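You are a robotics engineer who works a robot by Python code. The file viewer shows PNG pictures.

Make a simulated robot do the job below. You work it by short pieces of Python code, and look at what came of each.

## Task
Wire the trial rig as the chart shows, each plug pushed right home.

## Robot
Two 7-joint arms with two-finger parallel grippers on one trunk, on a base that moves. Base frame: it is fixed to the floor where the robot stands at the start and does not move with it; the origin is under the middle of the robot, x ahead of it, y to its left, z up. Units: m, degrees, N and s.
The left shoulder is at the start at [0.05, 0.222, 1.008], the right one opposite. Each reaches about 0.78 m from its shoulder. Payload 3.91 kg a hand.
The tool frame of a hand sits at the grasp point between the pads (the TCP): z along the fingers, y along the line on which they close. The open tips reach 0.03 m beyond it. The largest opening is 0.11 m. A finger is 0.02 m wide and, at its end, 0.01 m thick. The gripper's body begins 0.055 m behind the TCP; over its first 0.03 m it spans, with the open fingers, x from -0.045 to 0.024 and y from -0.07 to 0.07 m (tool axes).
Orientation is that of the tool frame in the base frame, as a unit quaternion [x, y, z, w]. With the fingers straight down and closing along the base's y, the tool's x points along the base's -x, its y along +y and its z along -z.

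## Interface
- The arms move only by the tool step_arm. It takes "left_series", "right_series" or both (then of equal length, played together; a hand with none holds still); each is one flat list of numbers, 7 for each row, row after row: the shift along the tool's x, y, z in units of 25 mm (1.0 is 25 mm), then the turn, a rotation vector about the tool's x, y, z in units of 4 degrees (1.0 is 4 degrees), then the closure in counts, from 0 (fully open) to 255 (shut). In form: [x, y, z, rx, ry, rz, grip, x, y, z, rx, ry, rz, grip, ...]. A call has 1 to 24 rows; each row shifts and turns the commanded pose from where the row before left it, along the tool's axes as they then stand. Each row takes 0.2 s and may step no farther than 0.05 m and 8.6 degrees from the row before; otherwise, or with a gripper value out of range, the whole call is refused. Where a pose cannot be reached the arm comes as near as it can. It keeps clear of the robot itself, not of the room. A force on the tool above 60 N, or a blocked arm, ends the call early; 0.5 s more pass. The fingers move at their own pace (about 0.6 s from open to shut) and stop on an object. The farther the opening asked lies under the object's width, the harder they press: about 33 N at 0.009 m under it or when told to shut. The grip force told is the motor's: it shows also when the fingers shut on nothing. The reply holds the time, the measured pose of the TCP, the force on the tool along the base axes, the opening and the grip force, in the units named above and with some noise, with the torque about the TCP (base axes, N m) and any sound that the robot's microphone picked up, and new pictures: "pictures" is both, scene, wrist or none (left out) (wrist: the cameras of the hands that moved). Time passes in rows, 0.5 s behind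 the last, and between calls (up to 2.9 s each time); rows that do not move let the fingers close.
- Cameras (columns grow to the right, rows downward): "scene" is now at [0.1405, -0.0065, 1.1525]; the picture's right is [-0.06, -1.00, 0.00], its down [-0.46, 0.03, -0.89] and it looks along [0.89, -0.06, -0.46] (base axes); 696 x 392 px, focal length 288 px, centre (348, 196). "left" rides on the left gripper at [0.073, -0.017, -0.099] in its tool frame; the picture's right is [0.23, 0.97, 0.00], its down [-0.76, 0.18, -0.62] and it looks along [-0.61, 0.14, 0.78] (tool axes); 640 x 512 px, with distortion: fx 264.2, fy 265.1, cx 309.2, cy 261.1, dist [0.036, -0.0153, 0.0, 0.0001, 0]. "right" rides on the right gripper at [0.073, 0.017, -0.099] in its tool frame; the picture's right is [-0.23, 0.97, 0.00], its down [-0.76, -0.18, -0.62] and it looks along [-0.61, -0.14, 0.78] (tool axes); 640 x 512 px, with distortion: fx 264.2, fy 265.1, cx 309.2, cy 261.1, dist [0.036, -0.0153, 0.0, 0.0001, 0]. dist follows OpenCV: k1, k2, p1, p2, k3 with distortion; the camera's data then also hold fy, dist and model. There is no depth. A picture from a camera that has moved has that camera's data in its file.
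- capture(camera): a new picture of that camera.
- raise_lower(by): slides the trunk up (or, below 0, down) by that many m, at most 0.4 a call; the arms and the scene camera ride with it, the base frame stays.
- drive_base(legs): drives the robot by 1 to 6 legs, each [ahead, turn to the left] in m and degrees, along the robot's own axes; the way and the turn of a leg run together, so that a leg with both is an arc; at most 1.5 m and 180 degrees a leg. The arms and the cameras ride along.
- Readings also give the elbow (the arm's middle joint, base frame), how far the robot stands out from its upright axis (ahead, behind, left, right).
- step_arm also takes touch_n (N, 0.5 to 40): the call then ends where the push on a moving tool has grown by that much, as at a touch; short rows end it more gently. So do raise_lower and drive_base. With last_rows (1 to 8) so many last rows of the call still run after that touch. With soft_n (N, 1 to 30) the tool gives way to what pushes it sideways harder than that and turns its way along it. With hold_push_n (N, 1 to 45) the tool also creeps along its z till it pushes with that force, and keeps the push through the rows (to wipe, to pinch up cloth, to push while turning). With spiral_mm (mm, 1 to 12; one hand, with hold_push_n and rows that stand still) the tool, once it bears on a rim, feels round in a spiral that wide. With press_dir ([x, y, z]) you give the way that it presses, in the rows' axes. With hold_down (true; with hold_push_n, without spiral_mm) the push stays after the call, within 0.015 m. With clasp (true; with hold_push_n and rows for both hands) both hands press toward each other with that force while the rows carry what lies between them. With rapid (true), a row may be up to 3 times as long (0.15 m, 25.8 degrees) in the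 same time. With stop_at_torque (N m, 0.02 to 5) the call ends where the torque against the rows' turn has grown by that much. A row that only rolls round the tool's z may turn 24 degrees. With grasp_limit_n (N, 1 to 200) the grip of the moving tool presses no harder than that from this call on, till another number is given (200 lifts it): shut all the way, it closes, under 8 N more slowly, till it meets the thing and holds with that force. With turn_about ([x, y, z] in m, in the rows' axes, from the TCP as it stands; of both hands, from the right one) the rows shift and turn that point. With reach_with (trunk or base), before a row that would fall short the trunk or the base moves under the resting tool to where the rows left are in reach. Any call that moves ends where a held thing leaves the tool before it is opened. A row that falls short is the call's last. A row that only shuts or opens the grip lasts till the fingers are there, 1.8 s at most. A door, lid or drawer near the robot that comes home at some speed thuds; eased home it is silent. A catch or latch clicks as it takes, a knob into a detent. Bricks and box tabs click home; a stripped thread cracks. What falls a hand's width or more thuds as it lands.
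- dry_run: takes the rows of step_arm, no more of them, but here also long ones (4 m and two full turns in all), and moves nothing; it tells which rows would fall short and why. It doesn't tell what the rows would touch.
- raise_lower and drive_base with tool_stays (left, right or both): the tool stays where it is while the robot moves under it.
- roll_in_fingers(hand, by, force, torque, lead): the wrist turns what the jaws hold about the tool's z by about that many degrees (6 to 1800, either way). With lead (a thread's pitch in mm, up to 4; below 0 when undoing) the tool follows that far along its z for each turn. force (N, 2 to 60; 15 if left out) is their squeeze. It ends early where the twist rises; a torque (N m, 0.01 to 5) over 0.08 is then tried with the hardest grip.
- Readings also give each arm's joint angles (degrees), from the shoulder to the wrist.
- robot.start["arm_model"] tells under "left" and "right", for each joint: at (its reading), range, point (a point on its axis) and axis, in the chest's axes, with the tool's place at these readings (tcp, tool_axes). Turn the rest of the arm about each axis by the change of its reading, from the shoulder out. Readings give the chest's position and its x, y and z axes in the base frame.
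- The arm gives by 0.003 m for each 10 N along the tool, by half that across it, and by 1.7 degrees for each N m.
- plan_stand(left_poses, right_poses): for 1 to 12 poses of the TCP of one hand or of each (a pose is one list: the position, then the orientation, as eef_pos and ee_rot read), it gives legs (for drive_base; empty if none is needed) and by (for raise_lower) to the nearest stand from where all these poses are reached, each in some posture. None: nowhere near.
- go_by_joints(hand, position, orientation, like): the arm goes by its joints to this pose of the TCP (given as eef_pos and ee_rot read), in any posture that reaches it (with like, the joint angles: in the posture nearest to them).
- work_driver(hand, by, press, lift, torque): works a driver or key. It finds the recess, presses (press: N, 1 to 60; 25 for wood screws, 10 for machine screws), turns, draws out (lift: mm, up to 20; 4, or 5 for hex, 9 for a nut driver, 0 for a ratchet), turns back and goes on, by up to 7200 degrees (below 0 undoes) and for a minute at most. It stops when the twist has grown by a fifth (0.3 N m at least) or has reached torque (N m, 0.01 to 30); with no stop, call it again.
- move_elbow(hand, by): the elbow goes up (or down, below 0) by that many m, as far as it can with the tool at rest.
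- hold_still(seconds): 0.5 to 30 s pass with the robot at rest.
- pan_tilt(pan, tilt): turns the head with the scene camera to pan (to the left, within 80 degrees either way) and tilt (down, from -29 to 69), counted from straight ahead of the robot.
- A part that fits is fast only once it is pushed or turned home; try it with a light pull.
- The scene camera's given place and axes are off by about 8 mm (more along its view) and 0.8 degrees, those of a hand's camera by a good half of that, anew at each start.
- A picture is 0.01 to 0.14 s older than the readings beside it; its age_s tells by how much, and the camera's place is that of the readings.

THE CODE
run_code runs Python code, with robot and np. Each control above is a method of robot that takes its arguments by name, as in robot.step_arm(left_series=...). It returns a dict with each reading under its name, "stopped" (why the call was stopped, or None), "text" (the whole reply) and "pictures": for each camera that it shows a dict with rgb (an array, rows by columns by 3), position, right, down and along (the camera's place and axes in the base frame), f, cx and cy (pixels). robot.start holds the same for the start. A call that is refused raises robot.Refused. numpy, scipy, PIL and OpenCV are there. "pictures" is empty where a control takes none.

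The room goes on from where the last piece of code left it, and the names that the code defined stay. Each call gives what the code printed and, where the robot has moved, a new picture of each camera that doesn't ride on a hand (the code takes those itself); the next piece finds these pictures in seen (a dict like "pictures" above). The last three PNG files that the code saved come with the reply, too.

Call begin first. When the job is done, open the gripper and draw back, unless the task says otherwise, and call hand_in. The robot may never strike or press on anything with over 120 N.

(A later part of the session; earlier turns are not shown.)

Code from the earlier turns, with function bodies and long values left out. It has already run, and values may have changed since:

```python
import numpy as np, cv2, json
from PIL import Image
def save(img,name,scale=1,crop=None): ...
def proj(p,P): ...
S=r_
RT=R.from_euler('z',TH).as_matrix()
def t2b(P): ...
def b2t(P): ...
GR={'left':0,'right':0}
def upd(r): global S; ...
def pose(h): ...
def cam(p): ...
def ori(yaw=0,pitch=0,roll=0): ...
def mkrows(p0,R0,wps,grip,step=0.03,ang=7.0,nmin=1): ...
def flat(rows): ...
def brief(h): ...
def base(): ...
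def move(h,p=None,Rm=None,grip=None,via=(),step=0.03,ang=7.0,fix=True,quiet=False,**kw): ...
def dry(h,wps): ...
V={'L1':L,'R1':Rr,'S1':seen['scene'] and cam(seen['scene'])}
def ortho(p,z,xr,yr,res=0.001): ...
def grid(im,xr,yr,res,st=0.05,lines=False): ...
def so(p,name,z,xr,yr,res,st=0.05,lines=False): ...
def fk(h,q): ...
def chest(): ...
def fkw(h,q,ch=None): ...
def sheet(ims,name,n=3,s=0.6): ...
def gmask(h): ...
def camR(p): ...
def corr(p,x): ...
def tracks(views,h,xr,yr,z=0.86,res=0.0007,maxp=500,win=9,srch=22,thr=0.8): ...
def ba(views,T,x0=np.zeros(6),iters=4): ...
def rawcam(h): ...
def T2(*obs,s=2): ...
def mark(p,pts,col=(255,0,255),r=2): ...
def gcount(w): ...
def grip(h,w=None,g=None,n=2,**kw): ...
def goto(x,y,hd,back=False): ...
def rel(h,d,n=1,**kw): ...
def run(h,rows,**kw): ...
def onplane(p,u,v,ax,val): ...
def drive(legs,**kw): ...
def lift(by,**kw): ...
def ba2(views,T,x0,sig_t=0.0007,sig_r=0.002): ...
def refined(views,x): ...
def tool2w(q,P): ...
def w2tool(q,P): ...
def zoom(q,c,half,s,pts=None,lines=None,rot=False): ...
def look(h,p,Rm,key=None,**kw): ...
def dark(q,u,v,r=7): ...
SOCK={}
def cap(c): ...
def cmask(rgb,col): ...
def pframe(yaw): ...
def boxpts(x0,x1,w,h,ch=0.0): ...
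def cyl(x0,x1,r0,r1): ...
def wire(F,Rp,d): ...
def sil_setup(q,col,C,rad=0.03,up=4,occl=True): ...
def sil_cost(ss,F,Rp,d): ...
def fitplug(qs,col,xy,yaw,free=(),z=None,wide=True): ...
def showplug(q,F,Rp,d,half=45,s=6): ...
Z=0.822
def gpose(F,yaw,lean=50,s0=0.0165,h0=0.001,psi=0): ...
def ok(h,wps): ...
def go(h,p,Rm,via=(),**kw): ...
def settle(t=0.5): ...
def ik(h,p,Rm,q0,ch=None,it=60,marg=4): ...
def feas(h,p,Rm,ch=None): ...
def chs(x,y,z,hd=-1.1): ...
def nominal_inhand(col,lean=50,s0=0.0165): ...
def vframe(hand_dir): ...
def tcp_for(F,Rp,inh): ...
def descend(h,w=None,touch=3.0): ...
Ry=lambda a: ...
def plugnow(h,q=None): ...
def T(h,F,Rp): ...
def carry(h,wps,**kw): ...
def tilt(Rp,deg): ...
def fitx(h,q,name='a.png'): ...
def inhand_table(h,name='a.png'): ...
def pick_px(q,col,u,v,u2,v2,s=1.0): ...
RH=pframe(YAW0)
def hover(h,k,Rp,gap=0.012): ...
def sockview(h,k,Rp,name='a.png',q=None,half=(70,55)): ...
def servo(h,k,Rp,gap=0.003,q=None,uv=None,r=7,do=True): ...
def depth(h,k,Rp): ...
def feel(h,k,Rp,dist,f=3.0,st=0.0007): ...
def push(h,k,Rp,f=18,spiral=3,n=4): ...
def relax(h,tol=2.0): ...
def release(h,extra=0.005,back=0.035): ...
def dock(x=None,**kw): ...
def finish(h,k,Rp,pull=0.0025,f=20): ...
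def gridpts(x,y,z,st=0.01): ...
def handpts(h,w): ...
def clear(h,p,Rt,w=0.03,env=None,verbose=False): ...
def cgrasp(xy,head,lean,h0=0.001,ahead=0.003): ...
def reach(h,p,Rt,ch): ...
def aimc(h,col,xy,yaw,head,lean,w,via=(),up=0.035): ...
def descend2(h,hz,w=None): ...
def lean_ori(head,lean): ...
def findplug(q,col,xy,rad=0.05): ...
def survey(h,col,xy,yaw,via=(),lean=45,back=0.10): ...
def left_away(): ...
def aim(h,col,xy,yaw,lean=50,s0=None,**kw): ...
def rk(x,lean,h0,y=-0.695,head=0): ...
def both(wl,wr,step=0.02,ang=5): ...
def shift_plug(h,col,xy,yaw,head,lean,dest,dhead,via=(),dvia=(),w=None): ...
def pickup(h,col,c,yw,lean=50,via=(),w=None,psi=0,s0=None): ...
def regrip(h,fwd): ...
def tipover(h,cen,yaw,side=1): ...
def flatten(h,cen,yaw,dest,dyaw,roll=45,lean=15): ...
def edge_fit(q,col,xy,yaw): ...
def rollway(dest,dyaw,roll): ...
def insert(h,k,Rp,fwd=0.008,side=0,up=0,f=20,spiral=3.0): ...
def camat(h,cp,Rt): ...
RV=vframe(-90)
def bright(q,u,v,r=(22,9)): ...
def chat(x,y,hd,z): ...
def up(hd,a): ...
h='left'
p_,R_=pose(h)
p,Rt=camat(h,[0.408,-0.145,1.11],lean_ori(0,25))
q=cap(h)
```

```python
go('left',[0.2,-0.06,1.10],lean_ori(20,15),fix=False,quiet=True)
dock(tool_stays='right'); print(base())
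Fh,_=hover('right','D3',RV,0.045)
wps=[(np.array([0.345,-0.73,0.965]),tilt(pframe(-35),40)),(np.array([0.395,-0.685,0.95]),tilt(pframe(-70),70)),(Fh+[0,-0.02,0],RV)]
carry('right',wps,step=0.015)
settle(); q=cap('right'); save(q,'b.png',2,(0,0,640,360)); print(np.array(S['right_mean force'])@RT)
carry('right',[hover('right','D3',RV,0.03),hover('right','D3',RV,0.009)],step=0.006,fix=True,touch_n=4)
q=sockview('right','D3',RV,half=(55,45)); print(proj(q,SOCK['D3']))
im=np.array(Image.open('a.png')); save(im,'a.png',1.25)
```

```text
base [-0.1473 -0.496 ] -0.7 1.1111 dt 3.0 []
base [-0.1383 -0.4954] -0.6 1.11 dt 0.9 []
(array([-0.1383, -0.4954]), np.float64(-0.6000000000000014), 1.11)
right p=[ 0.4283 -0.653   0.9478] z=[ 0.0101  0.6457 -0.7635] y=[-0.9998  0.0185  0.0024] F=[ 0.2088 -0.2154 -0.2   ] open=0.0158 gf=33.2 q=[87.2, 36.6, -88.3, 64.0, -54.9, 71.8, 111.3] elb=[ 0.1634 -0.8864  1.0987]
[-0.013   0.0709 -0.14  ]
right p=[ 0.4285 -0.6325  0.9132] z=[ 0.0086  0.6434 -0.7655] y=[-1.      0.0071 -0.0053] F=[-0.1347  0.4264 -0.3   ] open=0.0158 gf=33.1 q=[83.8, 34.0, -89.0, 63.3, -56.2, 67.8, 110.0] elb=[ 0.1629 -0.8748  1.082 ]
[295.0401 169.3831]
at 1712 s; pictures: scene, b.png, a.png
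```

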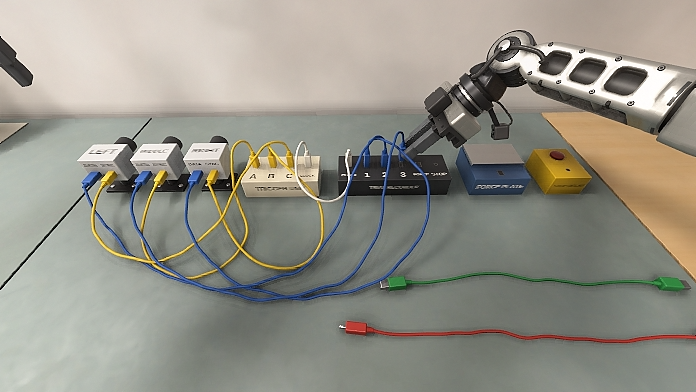

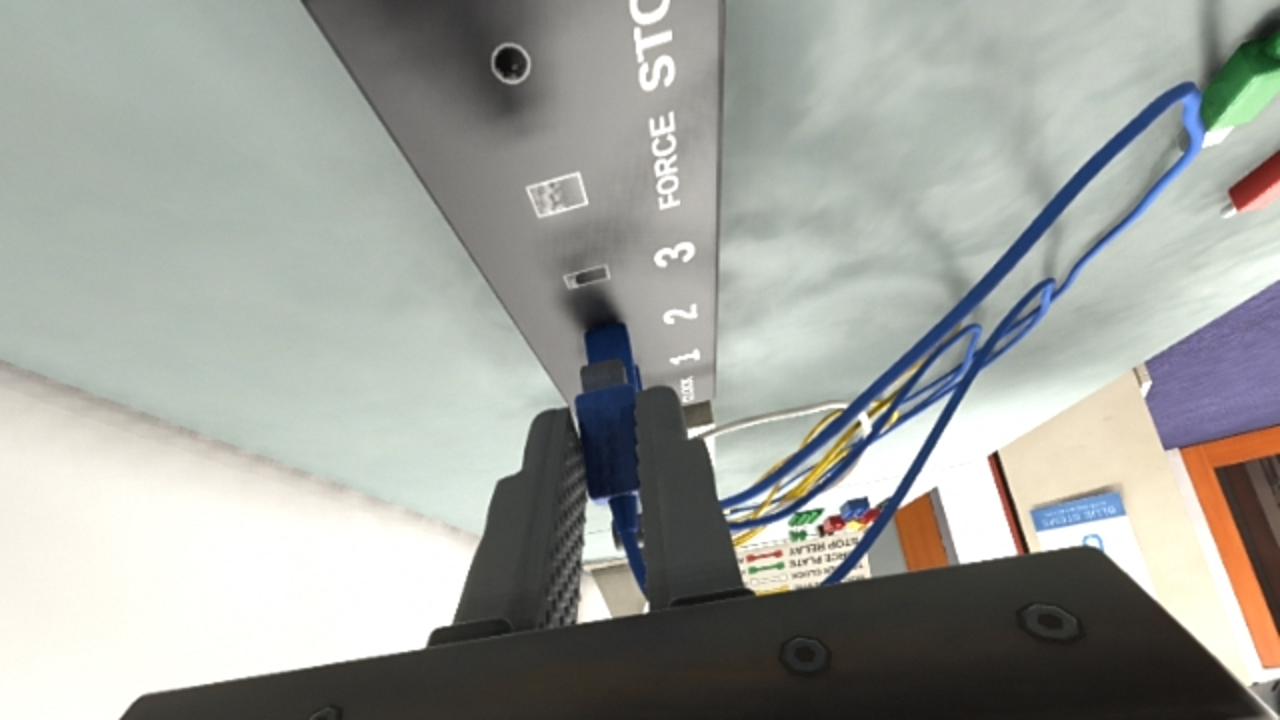

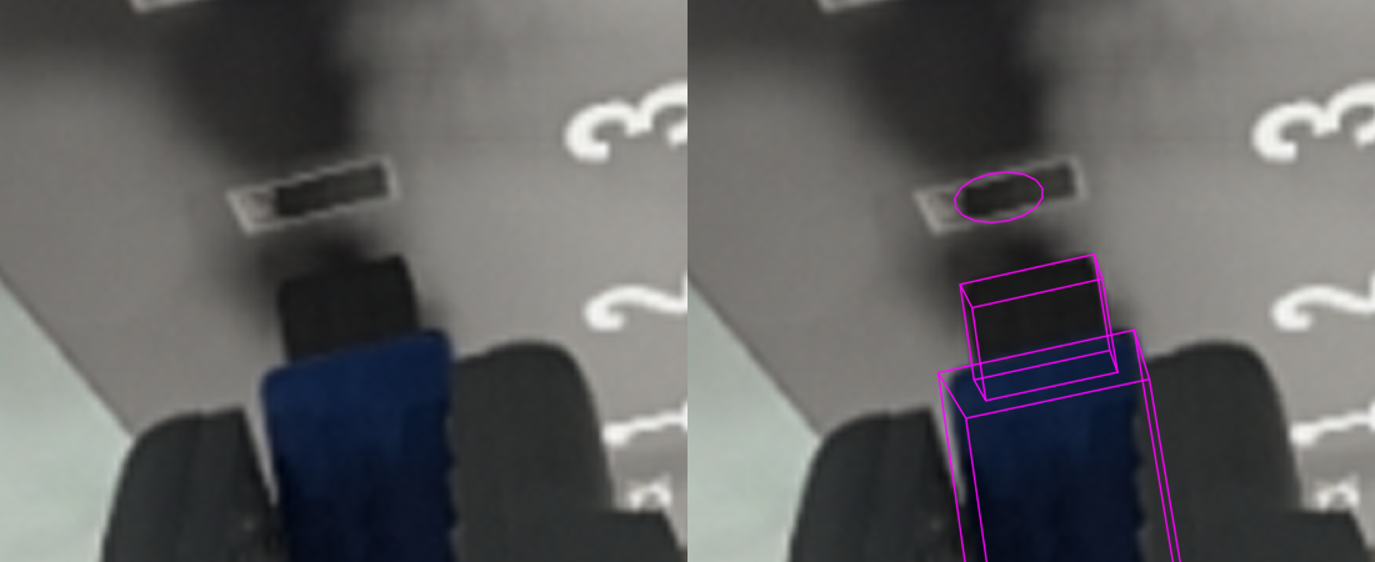

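```python
e=servo('right','D3',RV,q=q,uv=(295.0,169.4),do=True)
q=sockview('right','D3',RV,half=(45,35)); print(proj(q,SOCK['D3']))
im=np.array(Image.open('a.png')); save(im,'a.png',1.5)
```

```text
hole-map [ 0.      0.0249 -0.0078]  shift(axis,side,up) [ 5.7312  1.8936 -0.2612]  tilt [-0.2 -0.1  0.4]
[300.2294 180.6725]
at 1714 s; pictures: scene, a.png
```

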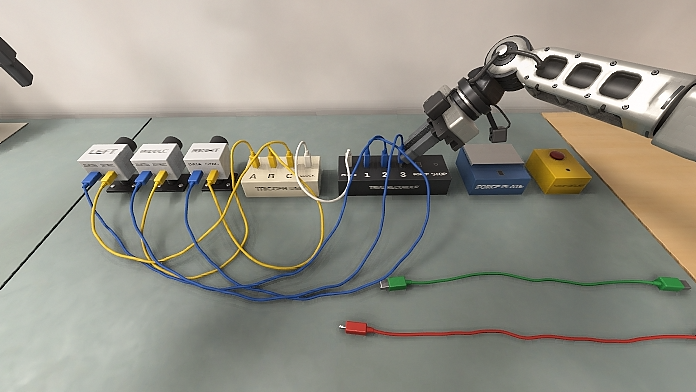

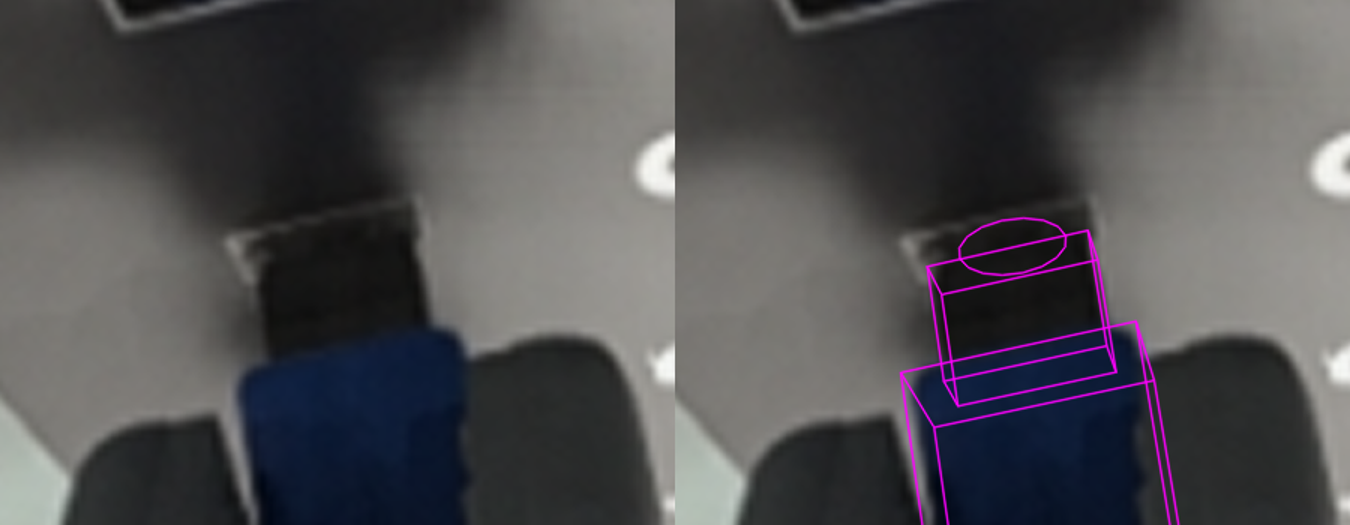

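```python
print(insert('right','D3',RV,fwd=0.0003,side=0.0005,up=-0.0009))
```

```text
tip rel socket [-2.2 -0.1 -2. ] force [ 0.  0. -0.] M [ 0.01  0.02 -0.05] open 0.0158
  !! stopped in row 6 (right hand): the force on the tool changed by as much as was asked; the commanded pose now lies on the row's line, as far along as the tool got []
tip rel socket [-1.7 -0.9 -2.4] force [-0.4  0.4  0.5] M [-0.01  0.03  0.01] open 0.0158
on the rim: search
  !! stopped in row 4 (right hand): it sank and bears again, or is held from two sides; the commanded pose is now the measured one ['the right tool went since the first touch: [0.0042, -0.0039, -0.01]', 'heard: snap']
stopped in row 4 (right hand): it sank and bears again, or is held from two sides; the commanded pose is now the measured one
tip rel socket [7.5 0.  1.4] force [-7.9 -0.5  0.3] M [-0.07  0.05 -0.13] open 0.0158
tip rel socket [ 7.5 -0.1  1.3] force [-2.  -2.3 -0.2] M [-0.07  0.01 -0.11] open 0.0158
(True, np.float64(0.007532063642845643))
at 1724 s; pictures: scene, a.png
```

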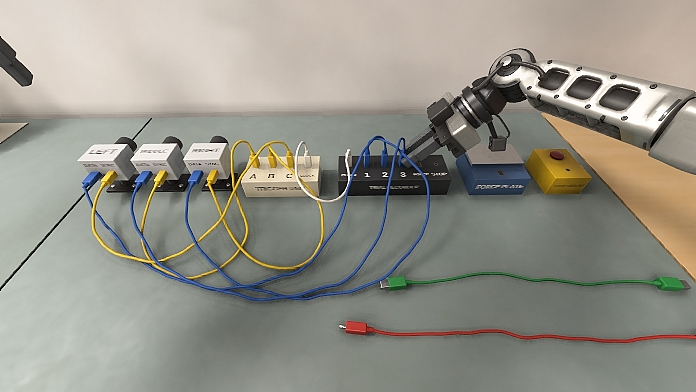

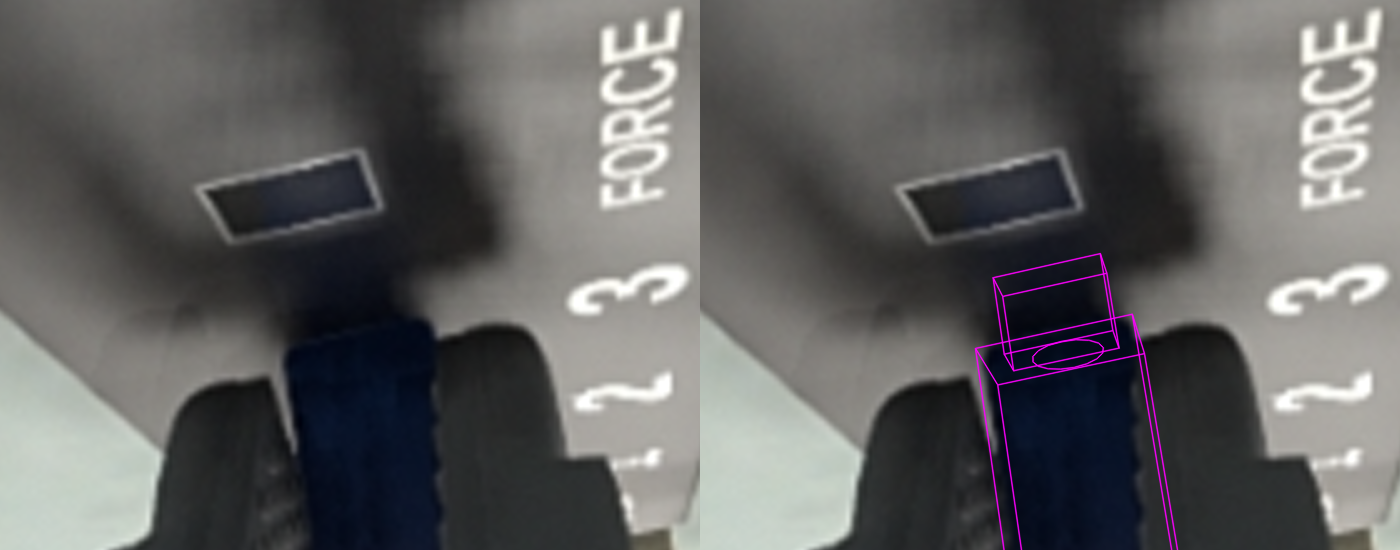

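```python
print(clear('right',*pose('right'),0.02,verbose=True))
q=finish('right','D3',RV); save(zoom(q,proj(q,SOCK['D3']+[0,0,0.015]),(90,60),6,rot=True),'a.png')
h='right'; p_,R_=pose(h); go(h,p_+[0,-0.05,0.07],R_,fix=False,quiet=True,step=0.02); GR[h]=0
p,Rt=camat(h,[0.24,-0.76,1.20],lean_ori(0,15)); go(h,p,Rt,fix=False); settle(); q=cap(h); V['front']=q
so(q,'b.png',Z+0.004,(0.02,0.50),(-1.05,-0.40),0.0005)
```

```text
[(0.005, 'finger', 'rec'), (0.0103, 'cam', 'plate'), (0.0565, 'body', 'rec')]
tip rel socket [ 7.5 -0.1  1.3] force [-2.  -2.3 -0.2] M [-0.07  0.01 -0.11] open 0.0158
pull: tip rel socket [7.6 0.  1.4] force [ 1.1 -2.2 -1. ] M [-0.1  -0.07 -0.13] open 0.0158
tip rel socket [7.7 0.3 1. ] force [-15.4  -7.2   4. ] M [-0.17  0.22 -0.25] open 0.0158
press: tip rel socket [7.7 0.1 1.3] force [-18.3  -6.8   4.1] M [-0.17  0.22 -0.25] open 0.0158
relaxed [-2.   2.1  6. ]
open 0.0221 [ 0.3  0.2 -0. ]
right p=[ 0.1965 -0.743   1.086 ] z=[ 0.2588 -0.0048 -0.9659] y=[-0.0061 -1.      0.0034] F=[ 0.9987  0.5501 -0.1   ] open=0.1103 gf=0.0 q=[111.5, 66.0, -76.5, 130.0, -75.2, 103.0, 65.5] elb=[ 0.0325 -0.9846  1.1702]
at 1742 s; pictures: scene, a.png, b.png
```

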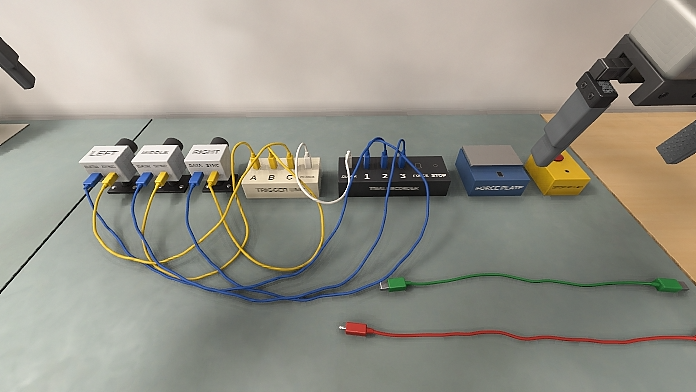

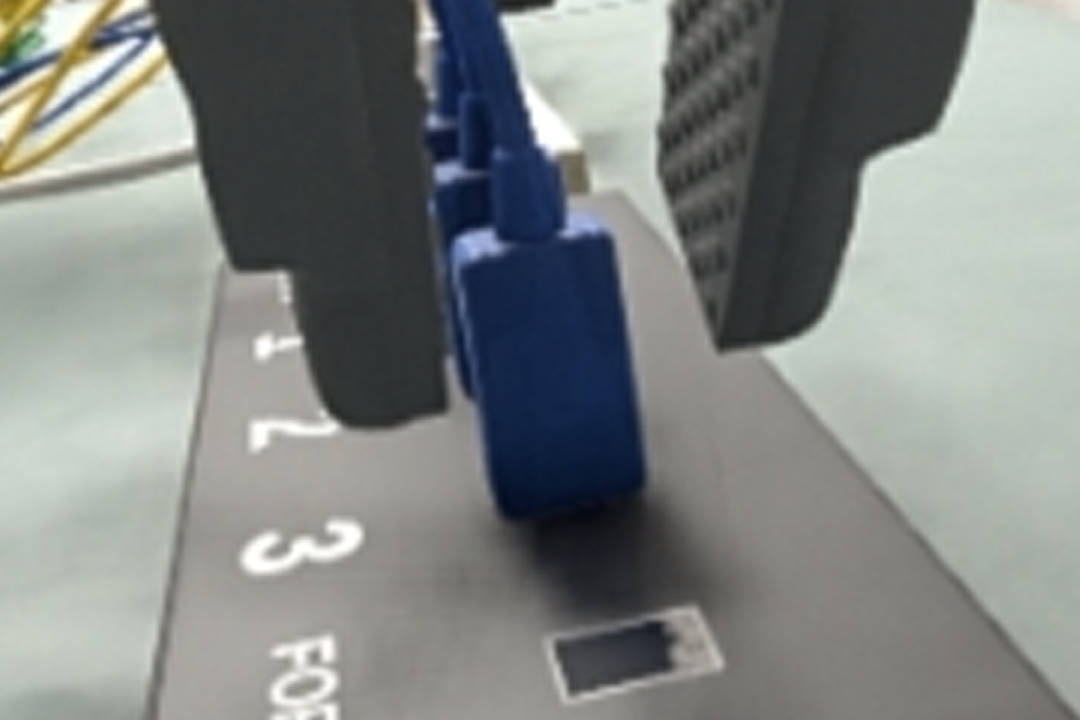

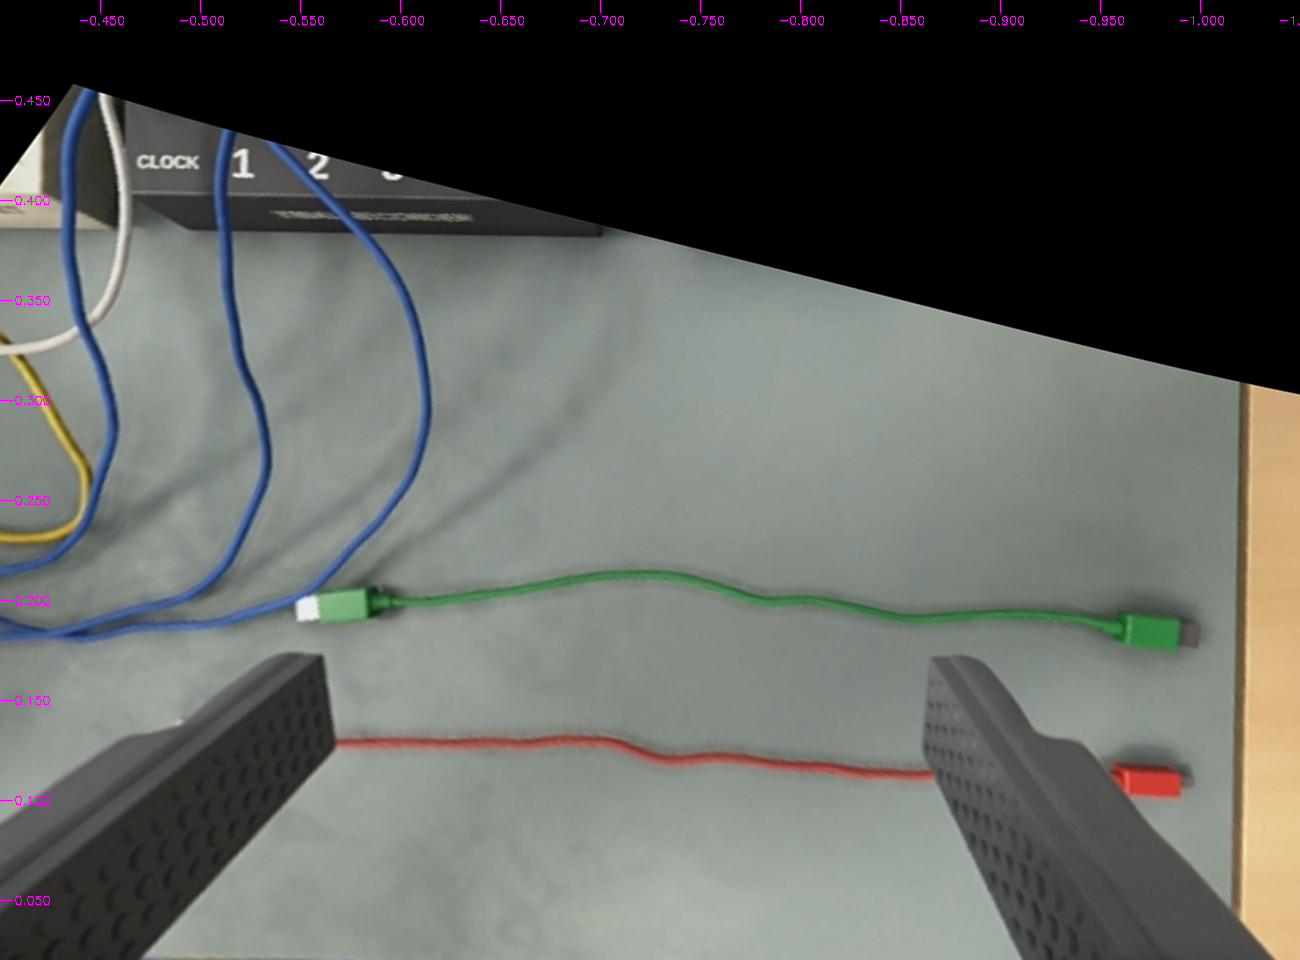

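```python
c=np.array([0.184,-0.975]); yw=-95
F=np.r_[c,Z]+pframe(yw)[:,0]*0.013
for psi in (0,10,20):
    p,Rt=gpose(F,yw,50,0.0165,psi=psi)
    print(psi,dry('right',[(p-Rt[:,2]*0.06+[0,0,0.05],Rt),(p,Rt)])[:200])
for k in ('FO','ST','PL','RL'): print(k,SOCK[k])
```

```text
0 every row is in reach
10 every row is in reach
20 right hand would fall short: row 1, 2 (row 1: joint 4 at its end (1 is at the shoulder); short by 0.133 m and 47.0 degrees; another posture of the arm reaches the last pose; with reach_with the robot 
FO [ 0.4298 -0.646   0.862 ]
ST [ 0.4291 -0.68    0.862 ]
PL [ 0.3974 -0.7947  0.865 ]
RL [ 0.4007 -0.9246  0.8642]
at 1742 s; pictures: scene
```

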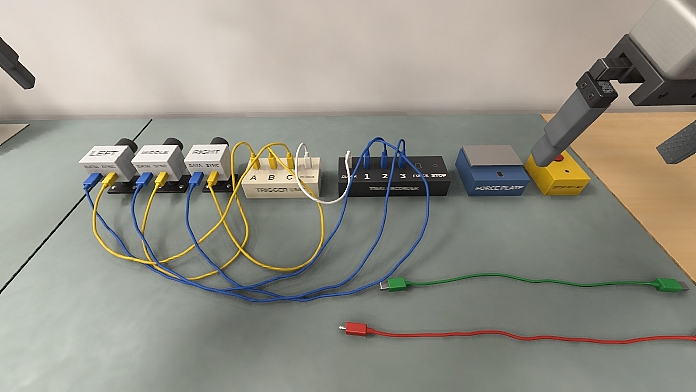

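```python
dock(-0.22,tool_stays='right'); upd(robot.pan_tilt(pan=-25,tilt=48))
c,yw=survey('right','green',c,-93)
```

```text
base [-0.2171 -0.4965] -1.0 1.1135 dt 2.2 []
survey [ 0.1858 -0.9717] -97.6
at 1749 s; pictures: scene, b.png
```

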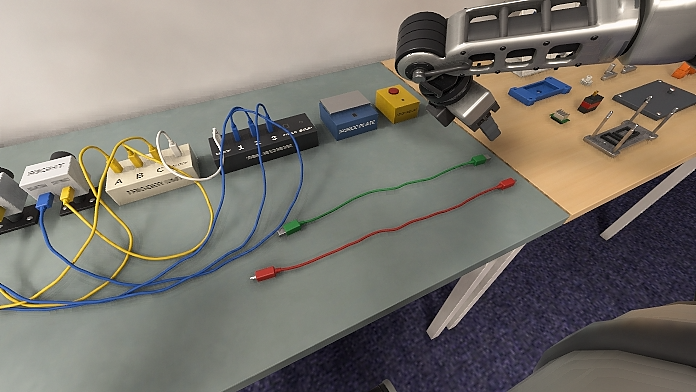

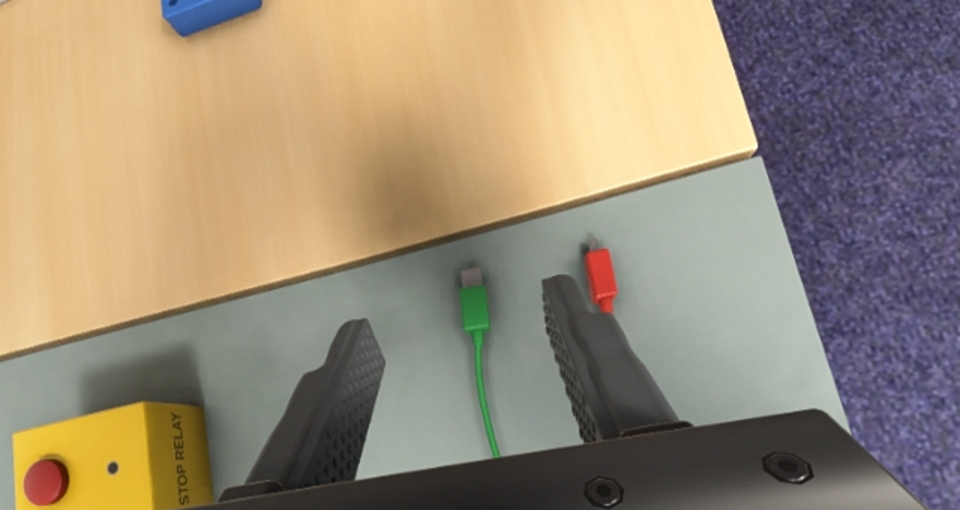

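```python
q=pickup('right','green',c,yw,s0=0.0178)
```

```text
plug [ 0.1833 -0.9842  0.8285] -97.8
right p=[ 0.1932 -0.9218  0.8705] z=[-0.0967 -0.7574 -0.6457] y=[-0.9922  0.1248  0.0023] F=[ 0.2806 -0.1458 -1.1   ] open=0.0309 gf=0.1 q=[92.3, 54.7, -115.3, 101.5, -121.9, 108.0, 144.9] elb=[ 0.0168 -0.9548  1.109 ]
  !! stopped in row 11 (right hand): the force on the tool changed by as much as was asked; the commanded pose now lies on the row's line, as far along as the tool got []
table at [-0.0868  0.3268 -1.6227] [-0.0111 -0.707   1.    ]
now [-0.1586  0.2572 -1.6227] [-0.1758  0.0664  0.31  ]
in hand F [ 6.7821 -1.0258 37.5117] axis [0.6425 0.     0.7663] open 0.0148 gf 32.5
right p=[ 0.1878 -0.9504  0.847 ] z=[-0.1044 -0.7588 -0.6429] y=[-0.9907  0.1364 -0.0002] F=[ 1.2771  0.2628 -0.4   ] open=0.0148 gf=32.5 q=[89.5, 57.4, -116.5, 99.0, -125.6, 103.6, 143.5] elb=[ 0.0023 -0.9668  1.0978]
front face ahead of finger corner 4.07188106305487
at 1758 s; pictures: scene, a.png
```

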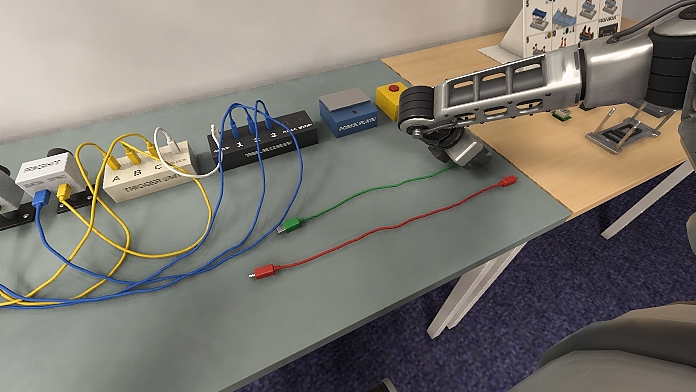

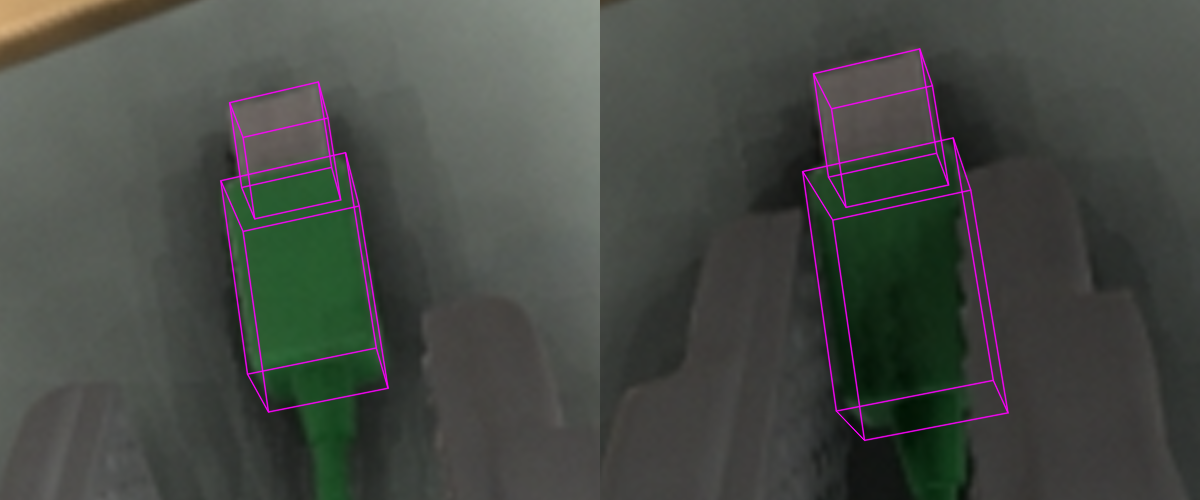

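```python
h='right'
carry(h,[(np.array([0.184,-0.988,0.865]),pframe(-96)),(np.array([0.19,-1.035,0.885]),pframe(-90))],step=0.012,quiet=True)
carry(h,[(np.array([0.27,-0.99,0.93]),pframe(-68)),(np.array([0.32,-0.90,0.96]),tilt(pframe(-48),15))],step=0.015)
dock(tool_stays='right')
wps=[(np.array([0.36,-0.79,0.97]),tilt(pframe(-40),42)),(np.array([0.40,-0.72,0.955]),tilt(pframe(-70),70)),(hover(h,'FO',RV,0.045)[0]+[0,-0.02,0],RV)]
for w in wps+[hover('right','FO',RV,-0.012)]: print(clear('right',*T('right',*w),0.02,verbose=True))
print(dry(h,[T(h,*w) for w in wps+[hover('right','FO',RV,-0.012)]]))
```

```text
right p=[ 0.3024 -0.8808  0.9885] z=[ 0.3891 -0.4245 -0.8175] y=[-0.7415 -0.6709 -0.0046] F=[ 0.9765 -0.864   0.1   ] open=0.0148 gf=32.9 q=[108.8, 58.4, -108.0, 100.4, -116.0, 85.3, 89.9] elb=[-0.006  -0.9633  1.158 ]
base [-0.1527 -0.4974] -0.8 1.1088 dt 2.0 []
base [-0.1299 -0.501 ] -0.7 1.1071 dt 1.1 []
[(0.1053, 'finger', 'plate'), (0.1316, 'finger', 'rec'), (0.1416, 'finger', 'relay')]
[(0.0899, 'finger', 'plate'), (0.1009, 'finger', 'rec'), (0.1605, 'cam', 'plate')]
[(0.0611, 'finger', 'rec'), (0.0752, 'cam', 'plate'), (0.0849, 'finger', 'plate')]
[(0.0041, 'finger', 'rec'), (0.0182, 'cam', 'plate'), (0.0547, 'body', 'plate')]
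every row is in reach
at 1767 s; pictures: scene
```

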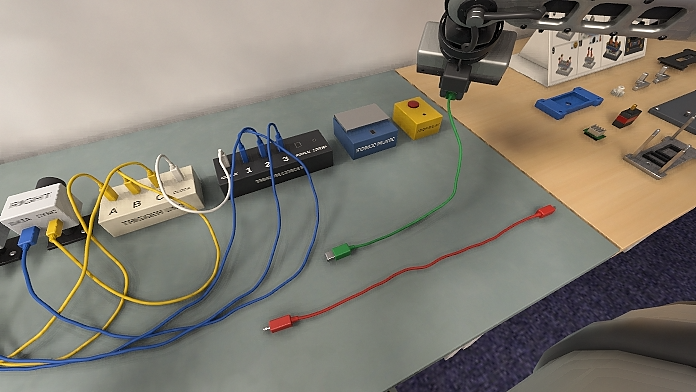

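```python
carry('right',wps,step=0.015)
carry('right',[hover('right','FO',RV,0.03),hover('right','FO',RV,0.009)],step=0.006,fix=True,touch_n=4)
q=sockview('right','FO',RV,half=(55,45)); print(proj(q,SOCK['FO']))
im=np.array(Image.open('a.png')); save(im,'a.png',1.25)
```

```text
right p=[ 0.4309 -0.6867  0.9495] z=[ 0.015   0.6441 -0.7648] y=[-0.9998  0.0203 -0.0025] F=[-0.2043  0.4982 -0.7   ] open=0.0148 gf=32.9 q=[87.7, 39.6, -87.9, 62.7, -54.1, 74.9, 108.0] elb=[ 0.154  -0.8977  1.0998]
right p=[ 0.4294 -0.6648  0.9151] z=[ 0.0138  0.6395 -0.7687] y=[-0.9998  0.0223  0.0005] F=[-0.5138 -1.1942 -0.7   ] open=0.0148 gf=33.2 q=[84.3, 38.1, -88.8, 64.5, -55.6, 69.9, 108.7] elb=[ 0.1579 -0.8925  1.0822]
[292.5542 166.9399]
at 1774 s; pictures: scene, a.png
```

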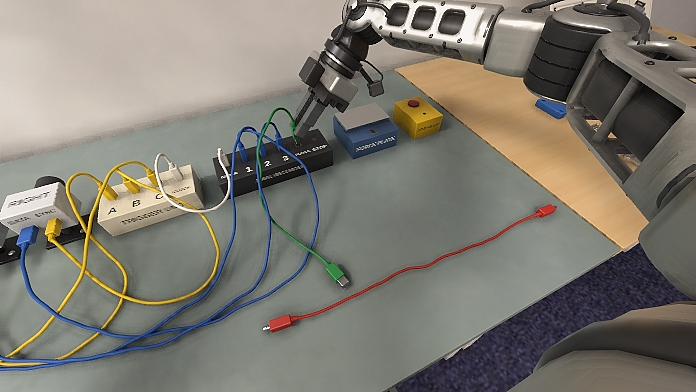

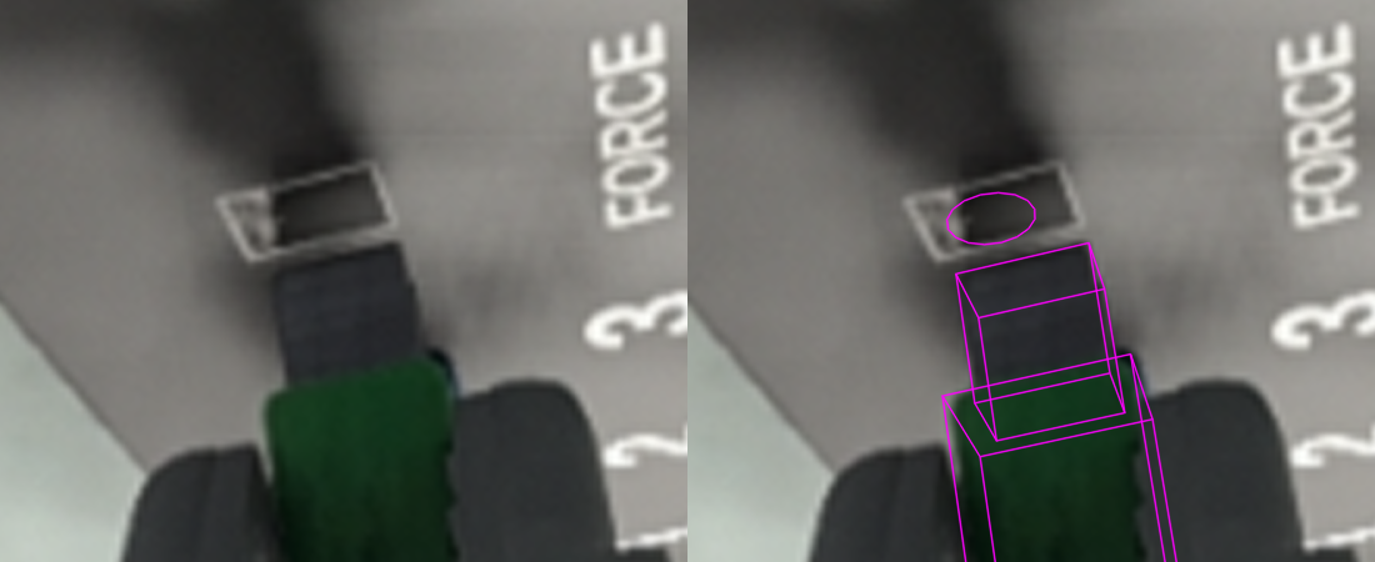

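```python
e=servo('right','FO',RV,q=q,uv=(292.7,166.1),do=True)
q=sockview('right','FO',RV,half=(45,35)); print(proj(q,SOCK['FO']))
im=np.array(Image.open('a.png')); save(im,'a.png',1.5)
```

```text
hole-map [ 0.     -0.2684  0.7618]  shift(axis,side,up) [ 4.3935  2.6538 -0.2643]  tilt [-0.  -0.2  0.2]
[299.4588 170.733 ]
at 1776 s; pictures: scene, a.png
```

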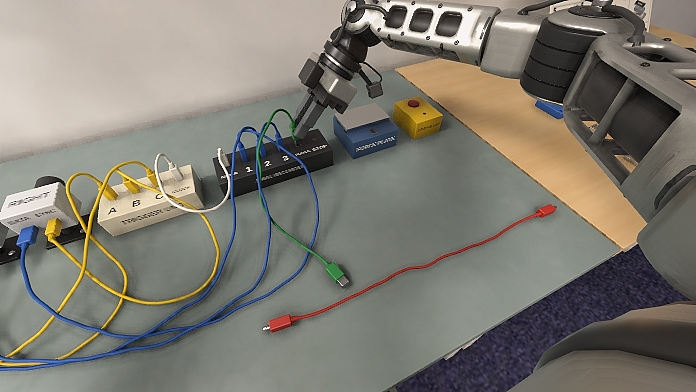

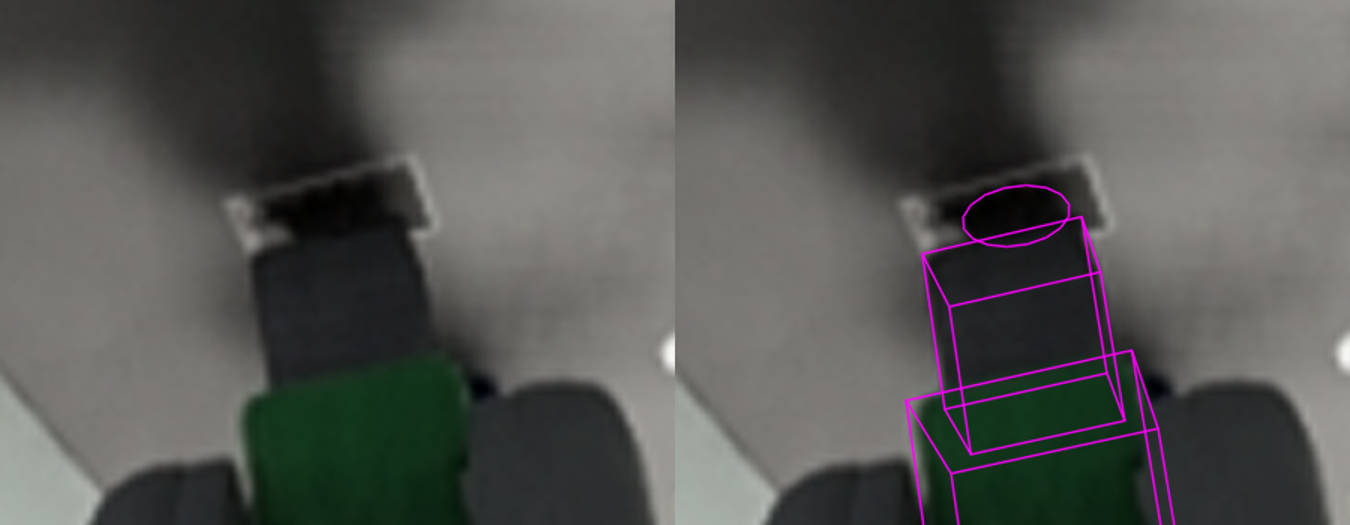

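```python
print(insert('right','FO',RV,fwd=0.001,side=0.0002,up=0.0))
```

```text
tip rel socket [-3.1  1.8 -1.6] force [0.7 0.  0.1] M [0.01 0.02 0.02] open 0.0148
  !! stopped in row 7 (right hand): the force on the tool changed by as much as was asked; the commanded pose now lies on the row's line, as far along as the tool got []
tip rel socket [1.6 0.4 0.3] force [-0.3 -1.1  2.2] M [-0.02 -0.13 -0.06] open 0.0148
on the rim: search
  !! stopped in row 4 (right hand): it sank and bears again, or is held from two sides; the commanded pose is now the measured one ['the right tool went since the first touch: [0.002, -0.0023, -0.0104]', 'heard: snap']
stopped in row 4 (right hand): it sank and bears again, or is held from two sides; the commanded pose is now the measured one
tip rel socket [10.1  0.9 -0.3] force [-8.3 -1.3  3. ] M [-0.05 -0.06 -0.13] open 0.0148
tip rel socket [10.1  0.8 -0.3] force [-2.  -2.7  0.2] M [-0.05 -0.04 -0.09] open 0.0148
(True, np.float64(0.010087139881179485))
at 1783 s; pictures: scene, a.png
```

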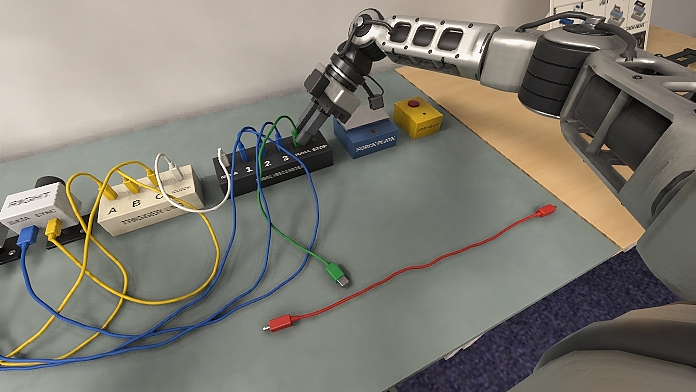

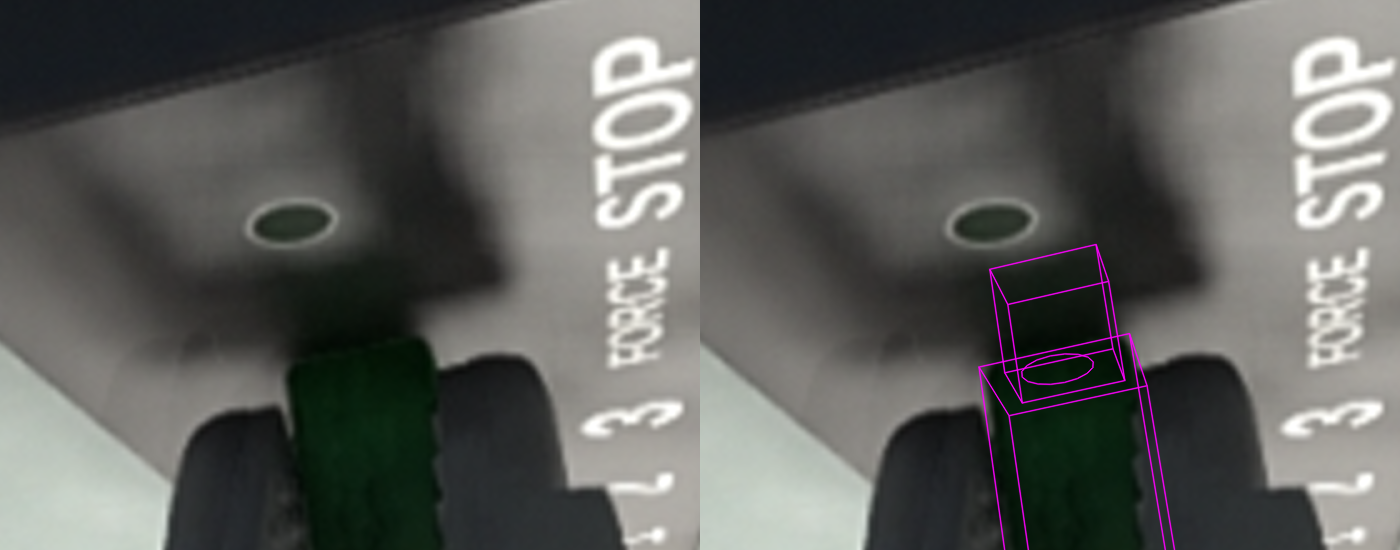

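```python
q=finish('right','FO',RV); save(zoom(q,proj(q,SOCK['FO']+[0,0,0.015]),(90,60),6,rot=True),'a.png')
h='right'; p_,R_=pose(h); go(h,p_+[0,-0.05,0.07],R_,fix=False,quiet=True,step=0.02); GR[h]=0
dock(-0.24,tool_stays='right')
p,Rt=camat(h,[0.17,-0.72,1.20],lean_ori(0,15)); go(h,p,Rt,fix=False); settle(); q=cap(h); V['front']=q
so(q,'b.png',Z+0.004,(0.02,0.42),(-1.05,-0.40),0.0005)
```

```text
tip rel socket [10.1  0.8 -0.3] force [-2.  -2.7  0.2] M [-0.05 -0.04 -0.09] open 0.0148
pull: tip rel socket [10.   0.8 -0.3] force [ 1.6 -2.4 -1. ] M [-0.03 -0.   -0.08] open 0.0148
tip rel socket [10.1  1.  -0.4] force [-15.6  -6.6   2.5] M [-0.15  0.19 -0.28] open 0.0148
press: tip rel socket [10.1  1.  -0.5] force [-18.2  -6.9   2.7] M [-0.16  0.19 -0.28] open 0.0148
relaxed [-1.7  1.2  7.8]
open 0.0207 [ 0.  -0.2 -0.2]
base [-0.1806 -0.5017] -1.0 1.1077 dt 1.6 ['cut short: leg 1']
right p=[ 0.1242 -0.7036  1.0854] z=[ 0.2551  0.0017 -0.9669] y=[-0.0009 -1.     -0.002 ] F=[ 0.6308 -0.3635 -0.5   ] open=0.11 gf=0.0 q=[115.0, 60.2, -76.3, 134.1, -70.3, 102.1, 75.9] elb=[ 0.0069 -0.9697  1.1828]
at 1802 s; pictures: scene, a.png, b.png
```

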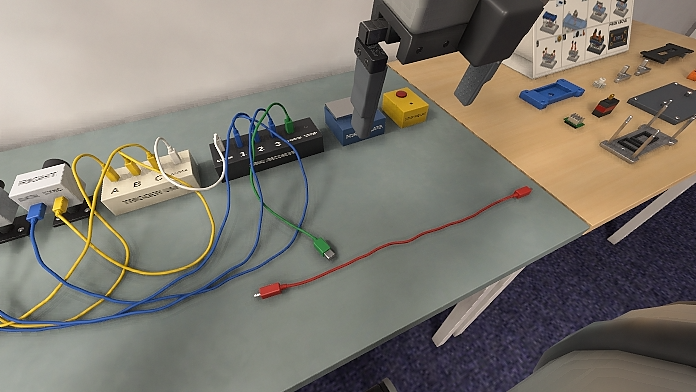

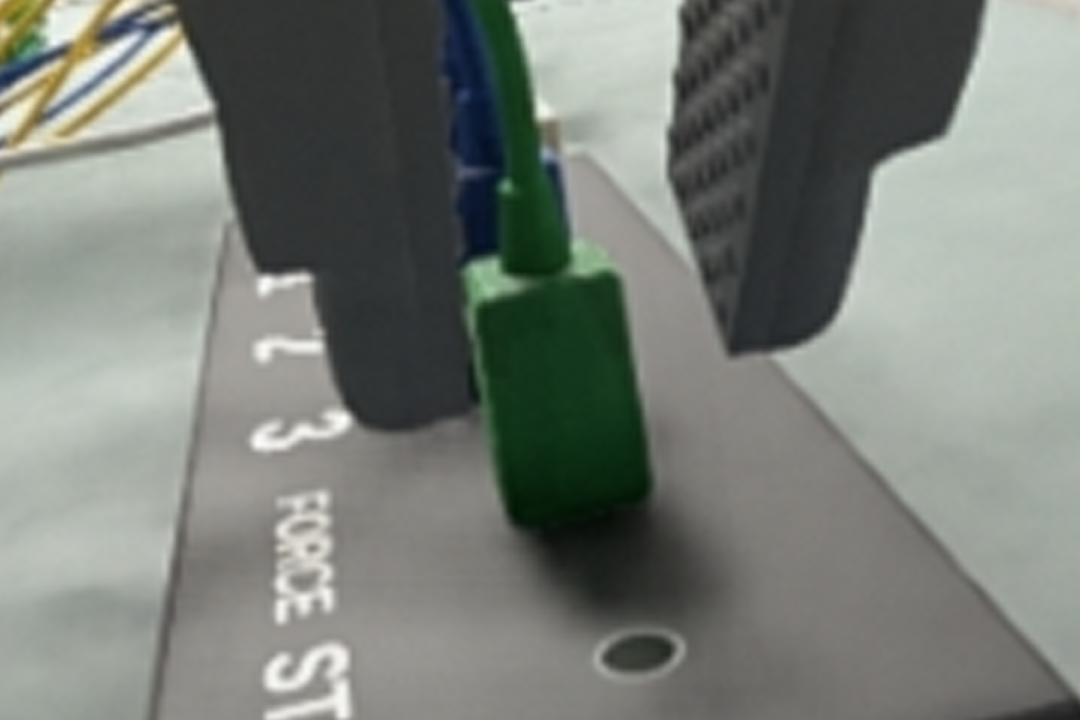

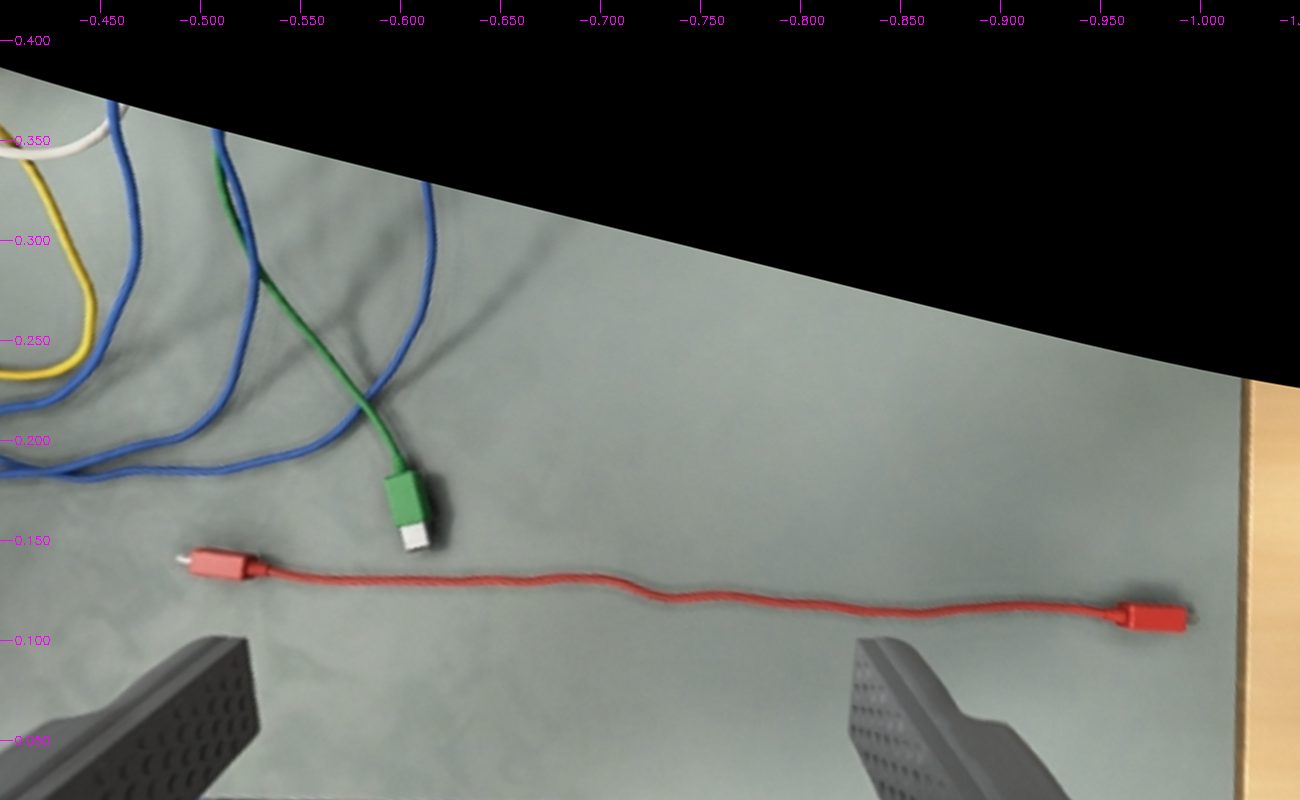

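```python
dock(-0.25,tool_stays='right')
shift_plug('right','green',np.array([0.171,-0.603]),195,15,10,np.array([0.215,-0.735]),95,dvia=[(np.array([0.18,-0.66]),55)],w=0.028)
p,Rt=camat(h,[0.20,-0.74,1.15],lean_ori(0,15)); GR[h]=0; go(h,p,Rt,fix=False); settle(); q=cap(h)
save(q,'b.png',2,(0,0,640,360))
```

```text
base [-0.253  -0.4971] -0.8 1.1075 dt 2.2 []
right p=[ 0.1639 -0.6035  0.8857] z=[ 0.1663  0.0406 -0.9852] y=[ 0.2559 -0.9667  0.0034] F=[-0.02   -1.2726  0.    ] open=0.0282 gf=0.1 q=[89.3, 36.1, -95.6, 112.6, -101.6, 80.1, 61.9] elb=[ 0.041  -0.8827  1.104 ]
centre [ 0.1707 -0.6036] 195.9
at [0.0293 0.7265 0.5117] [0.0287 0.0278 0.23  ]
held 0.0147
right p=[ 0.1526 -0.7229  1.0325] z=[ 0.2613 -0.0038 -0.9652] y=[-0.0059 -1.      0.0023] F=[0.3591 0.348  0.2   ] open=0.1098 gf=0.1 q=[107.3, 58.2, -88.9, 120.3, -87.5, 91.9, 61.4] elb=[-0.0472 -0.9625  1.1671]
at 1823 s; pictures: scene, a.png, b.png
```

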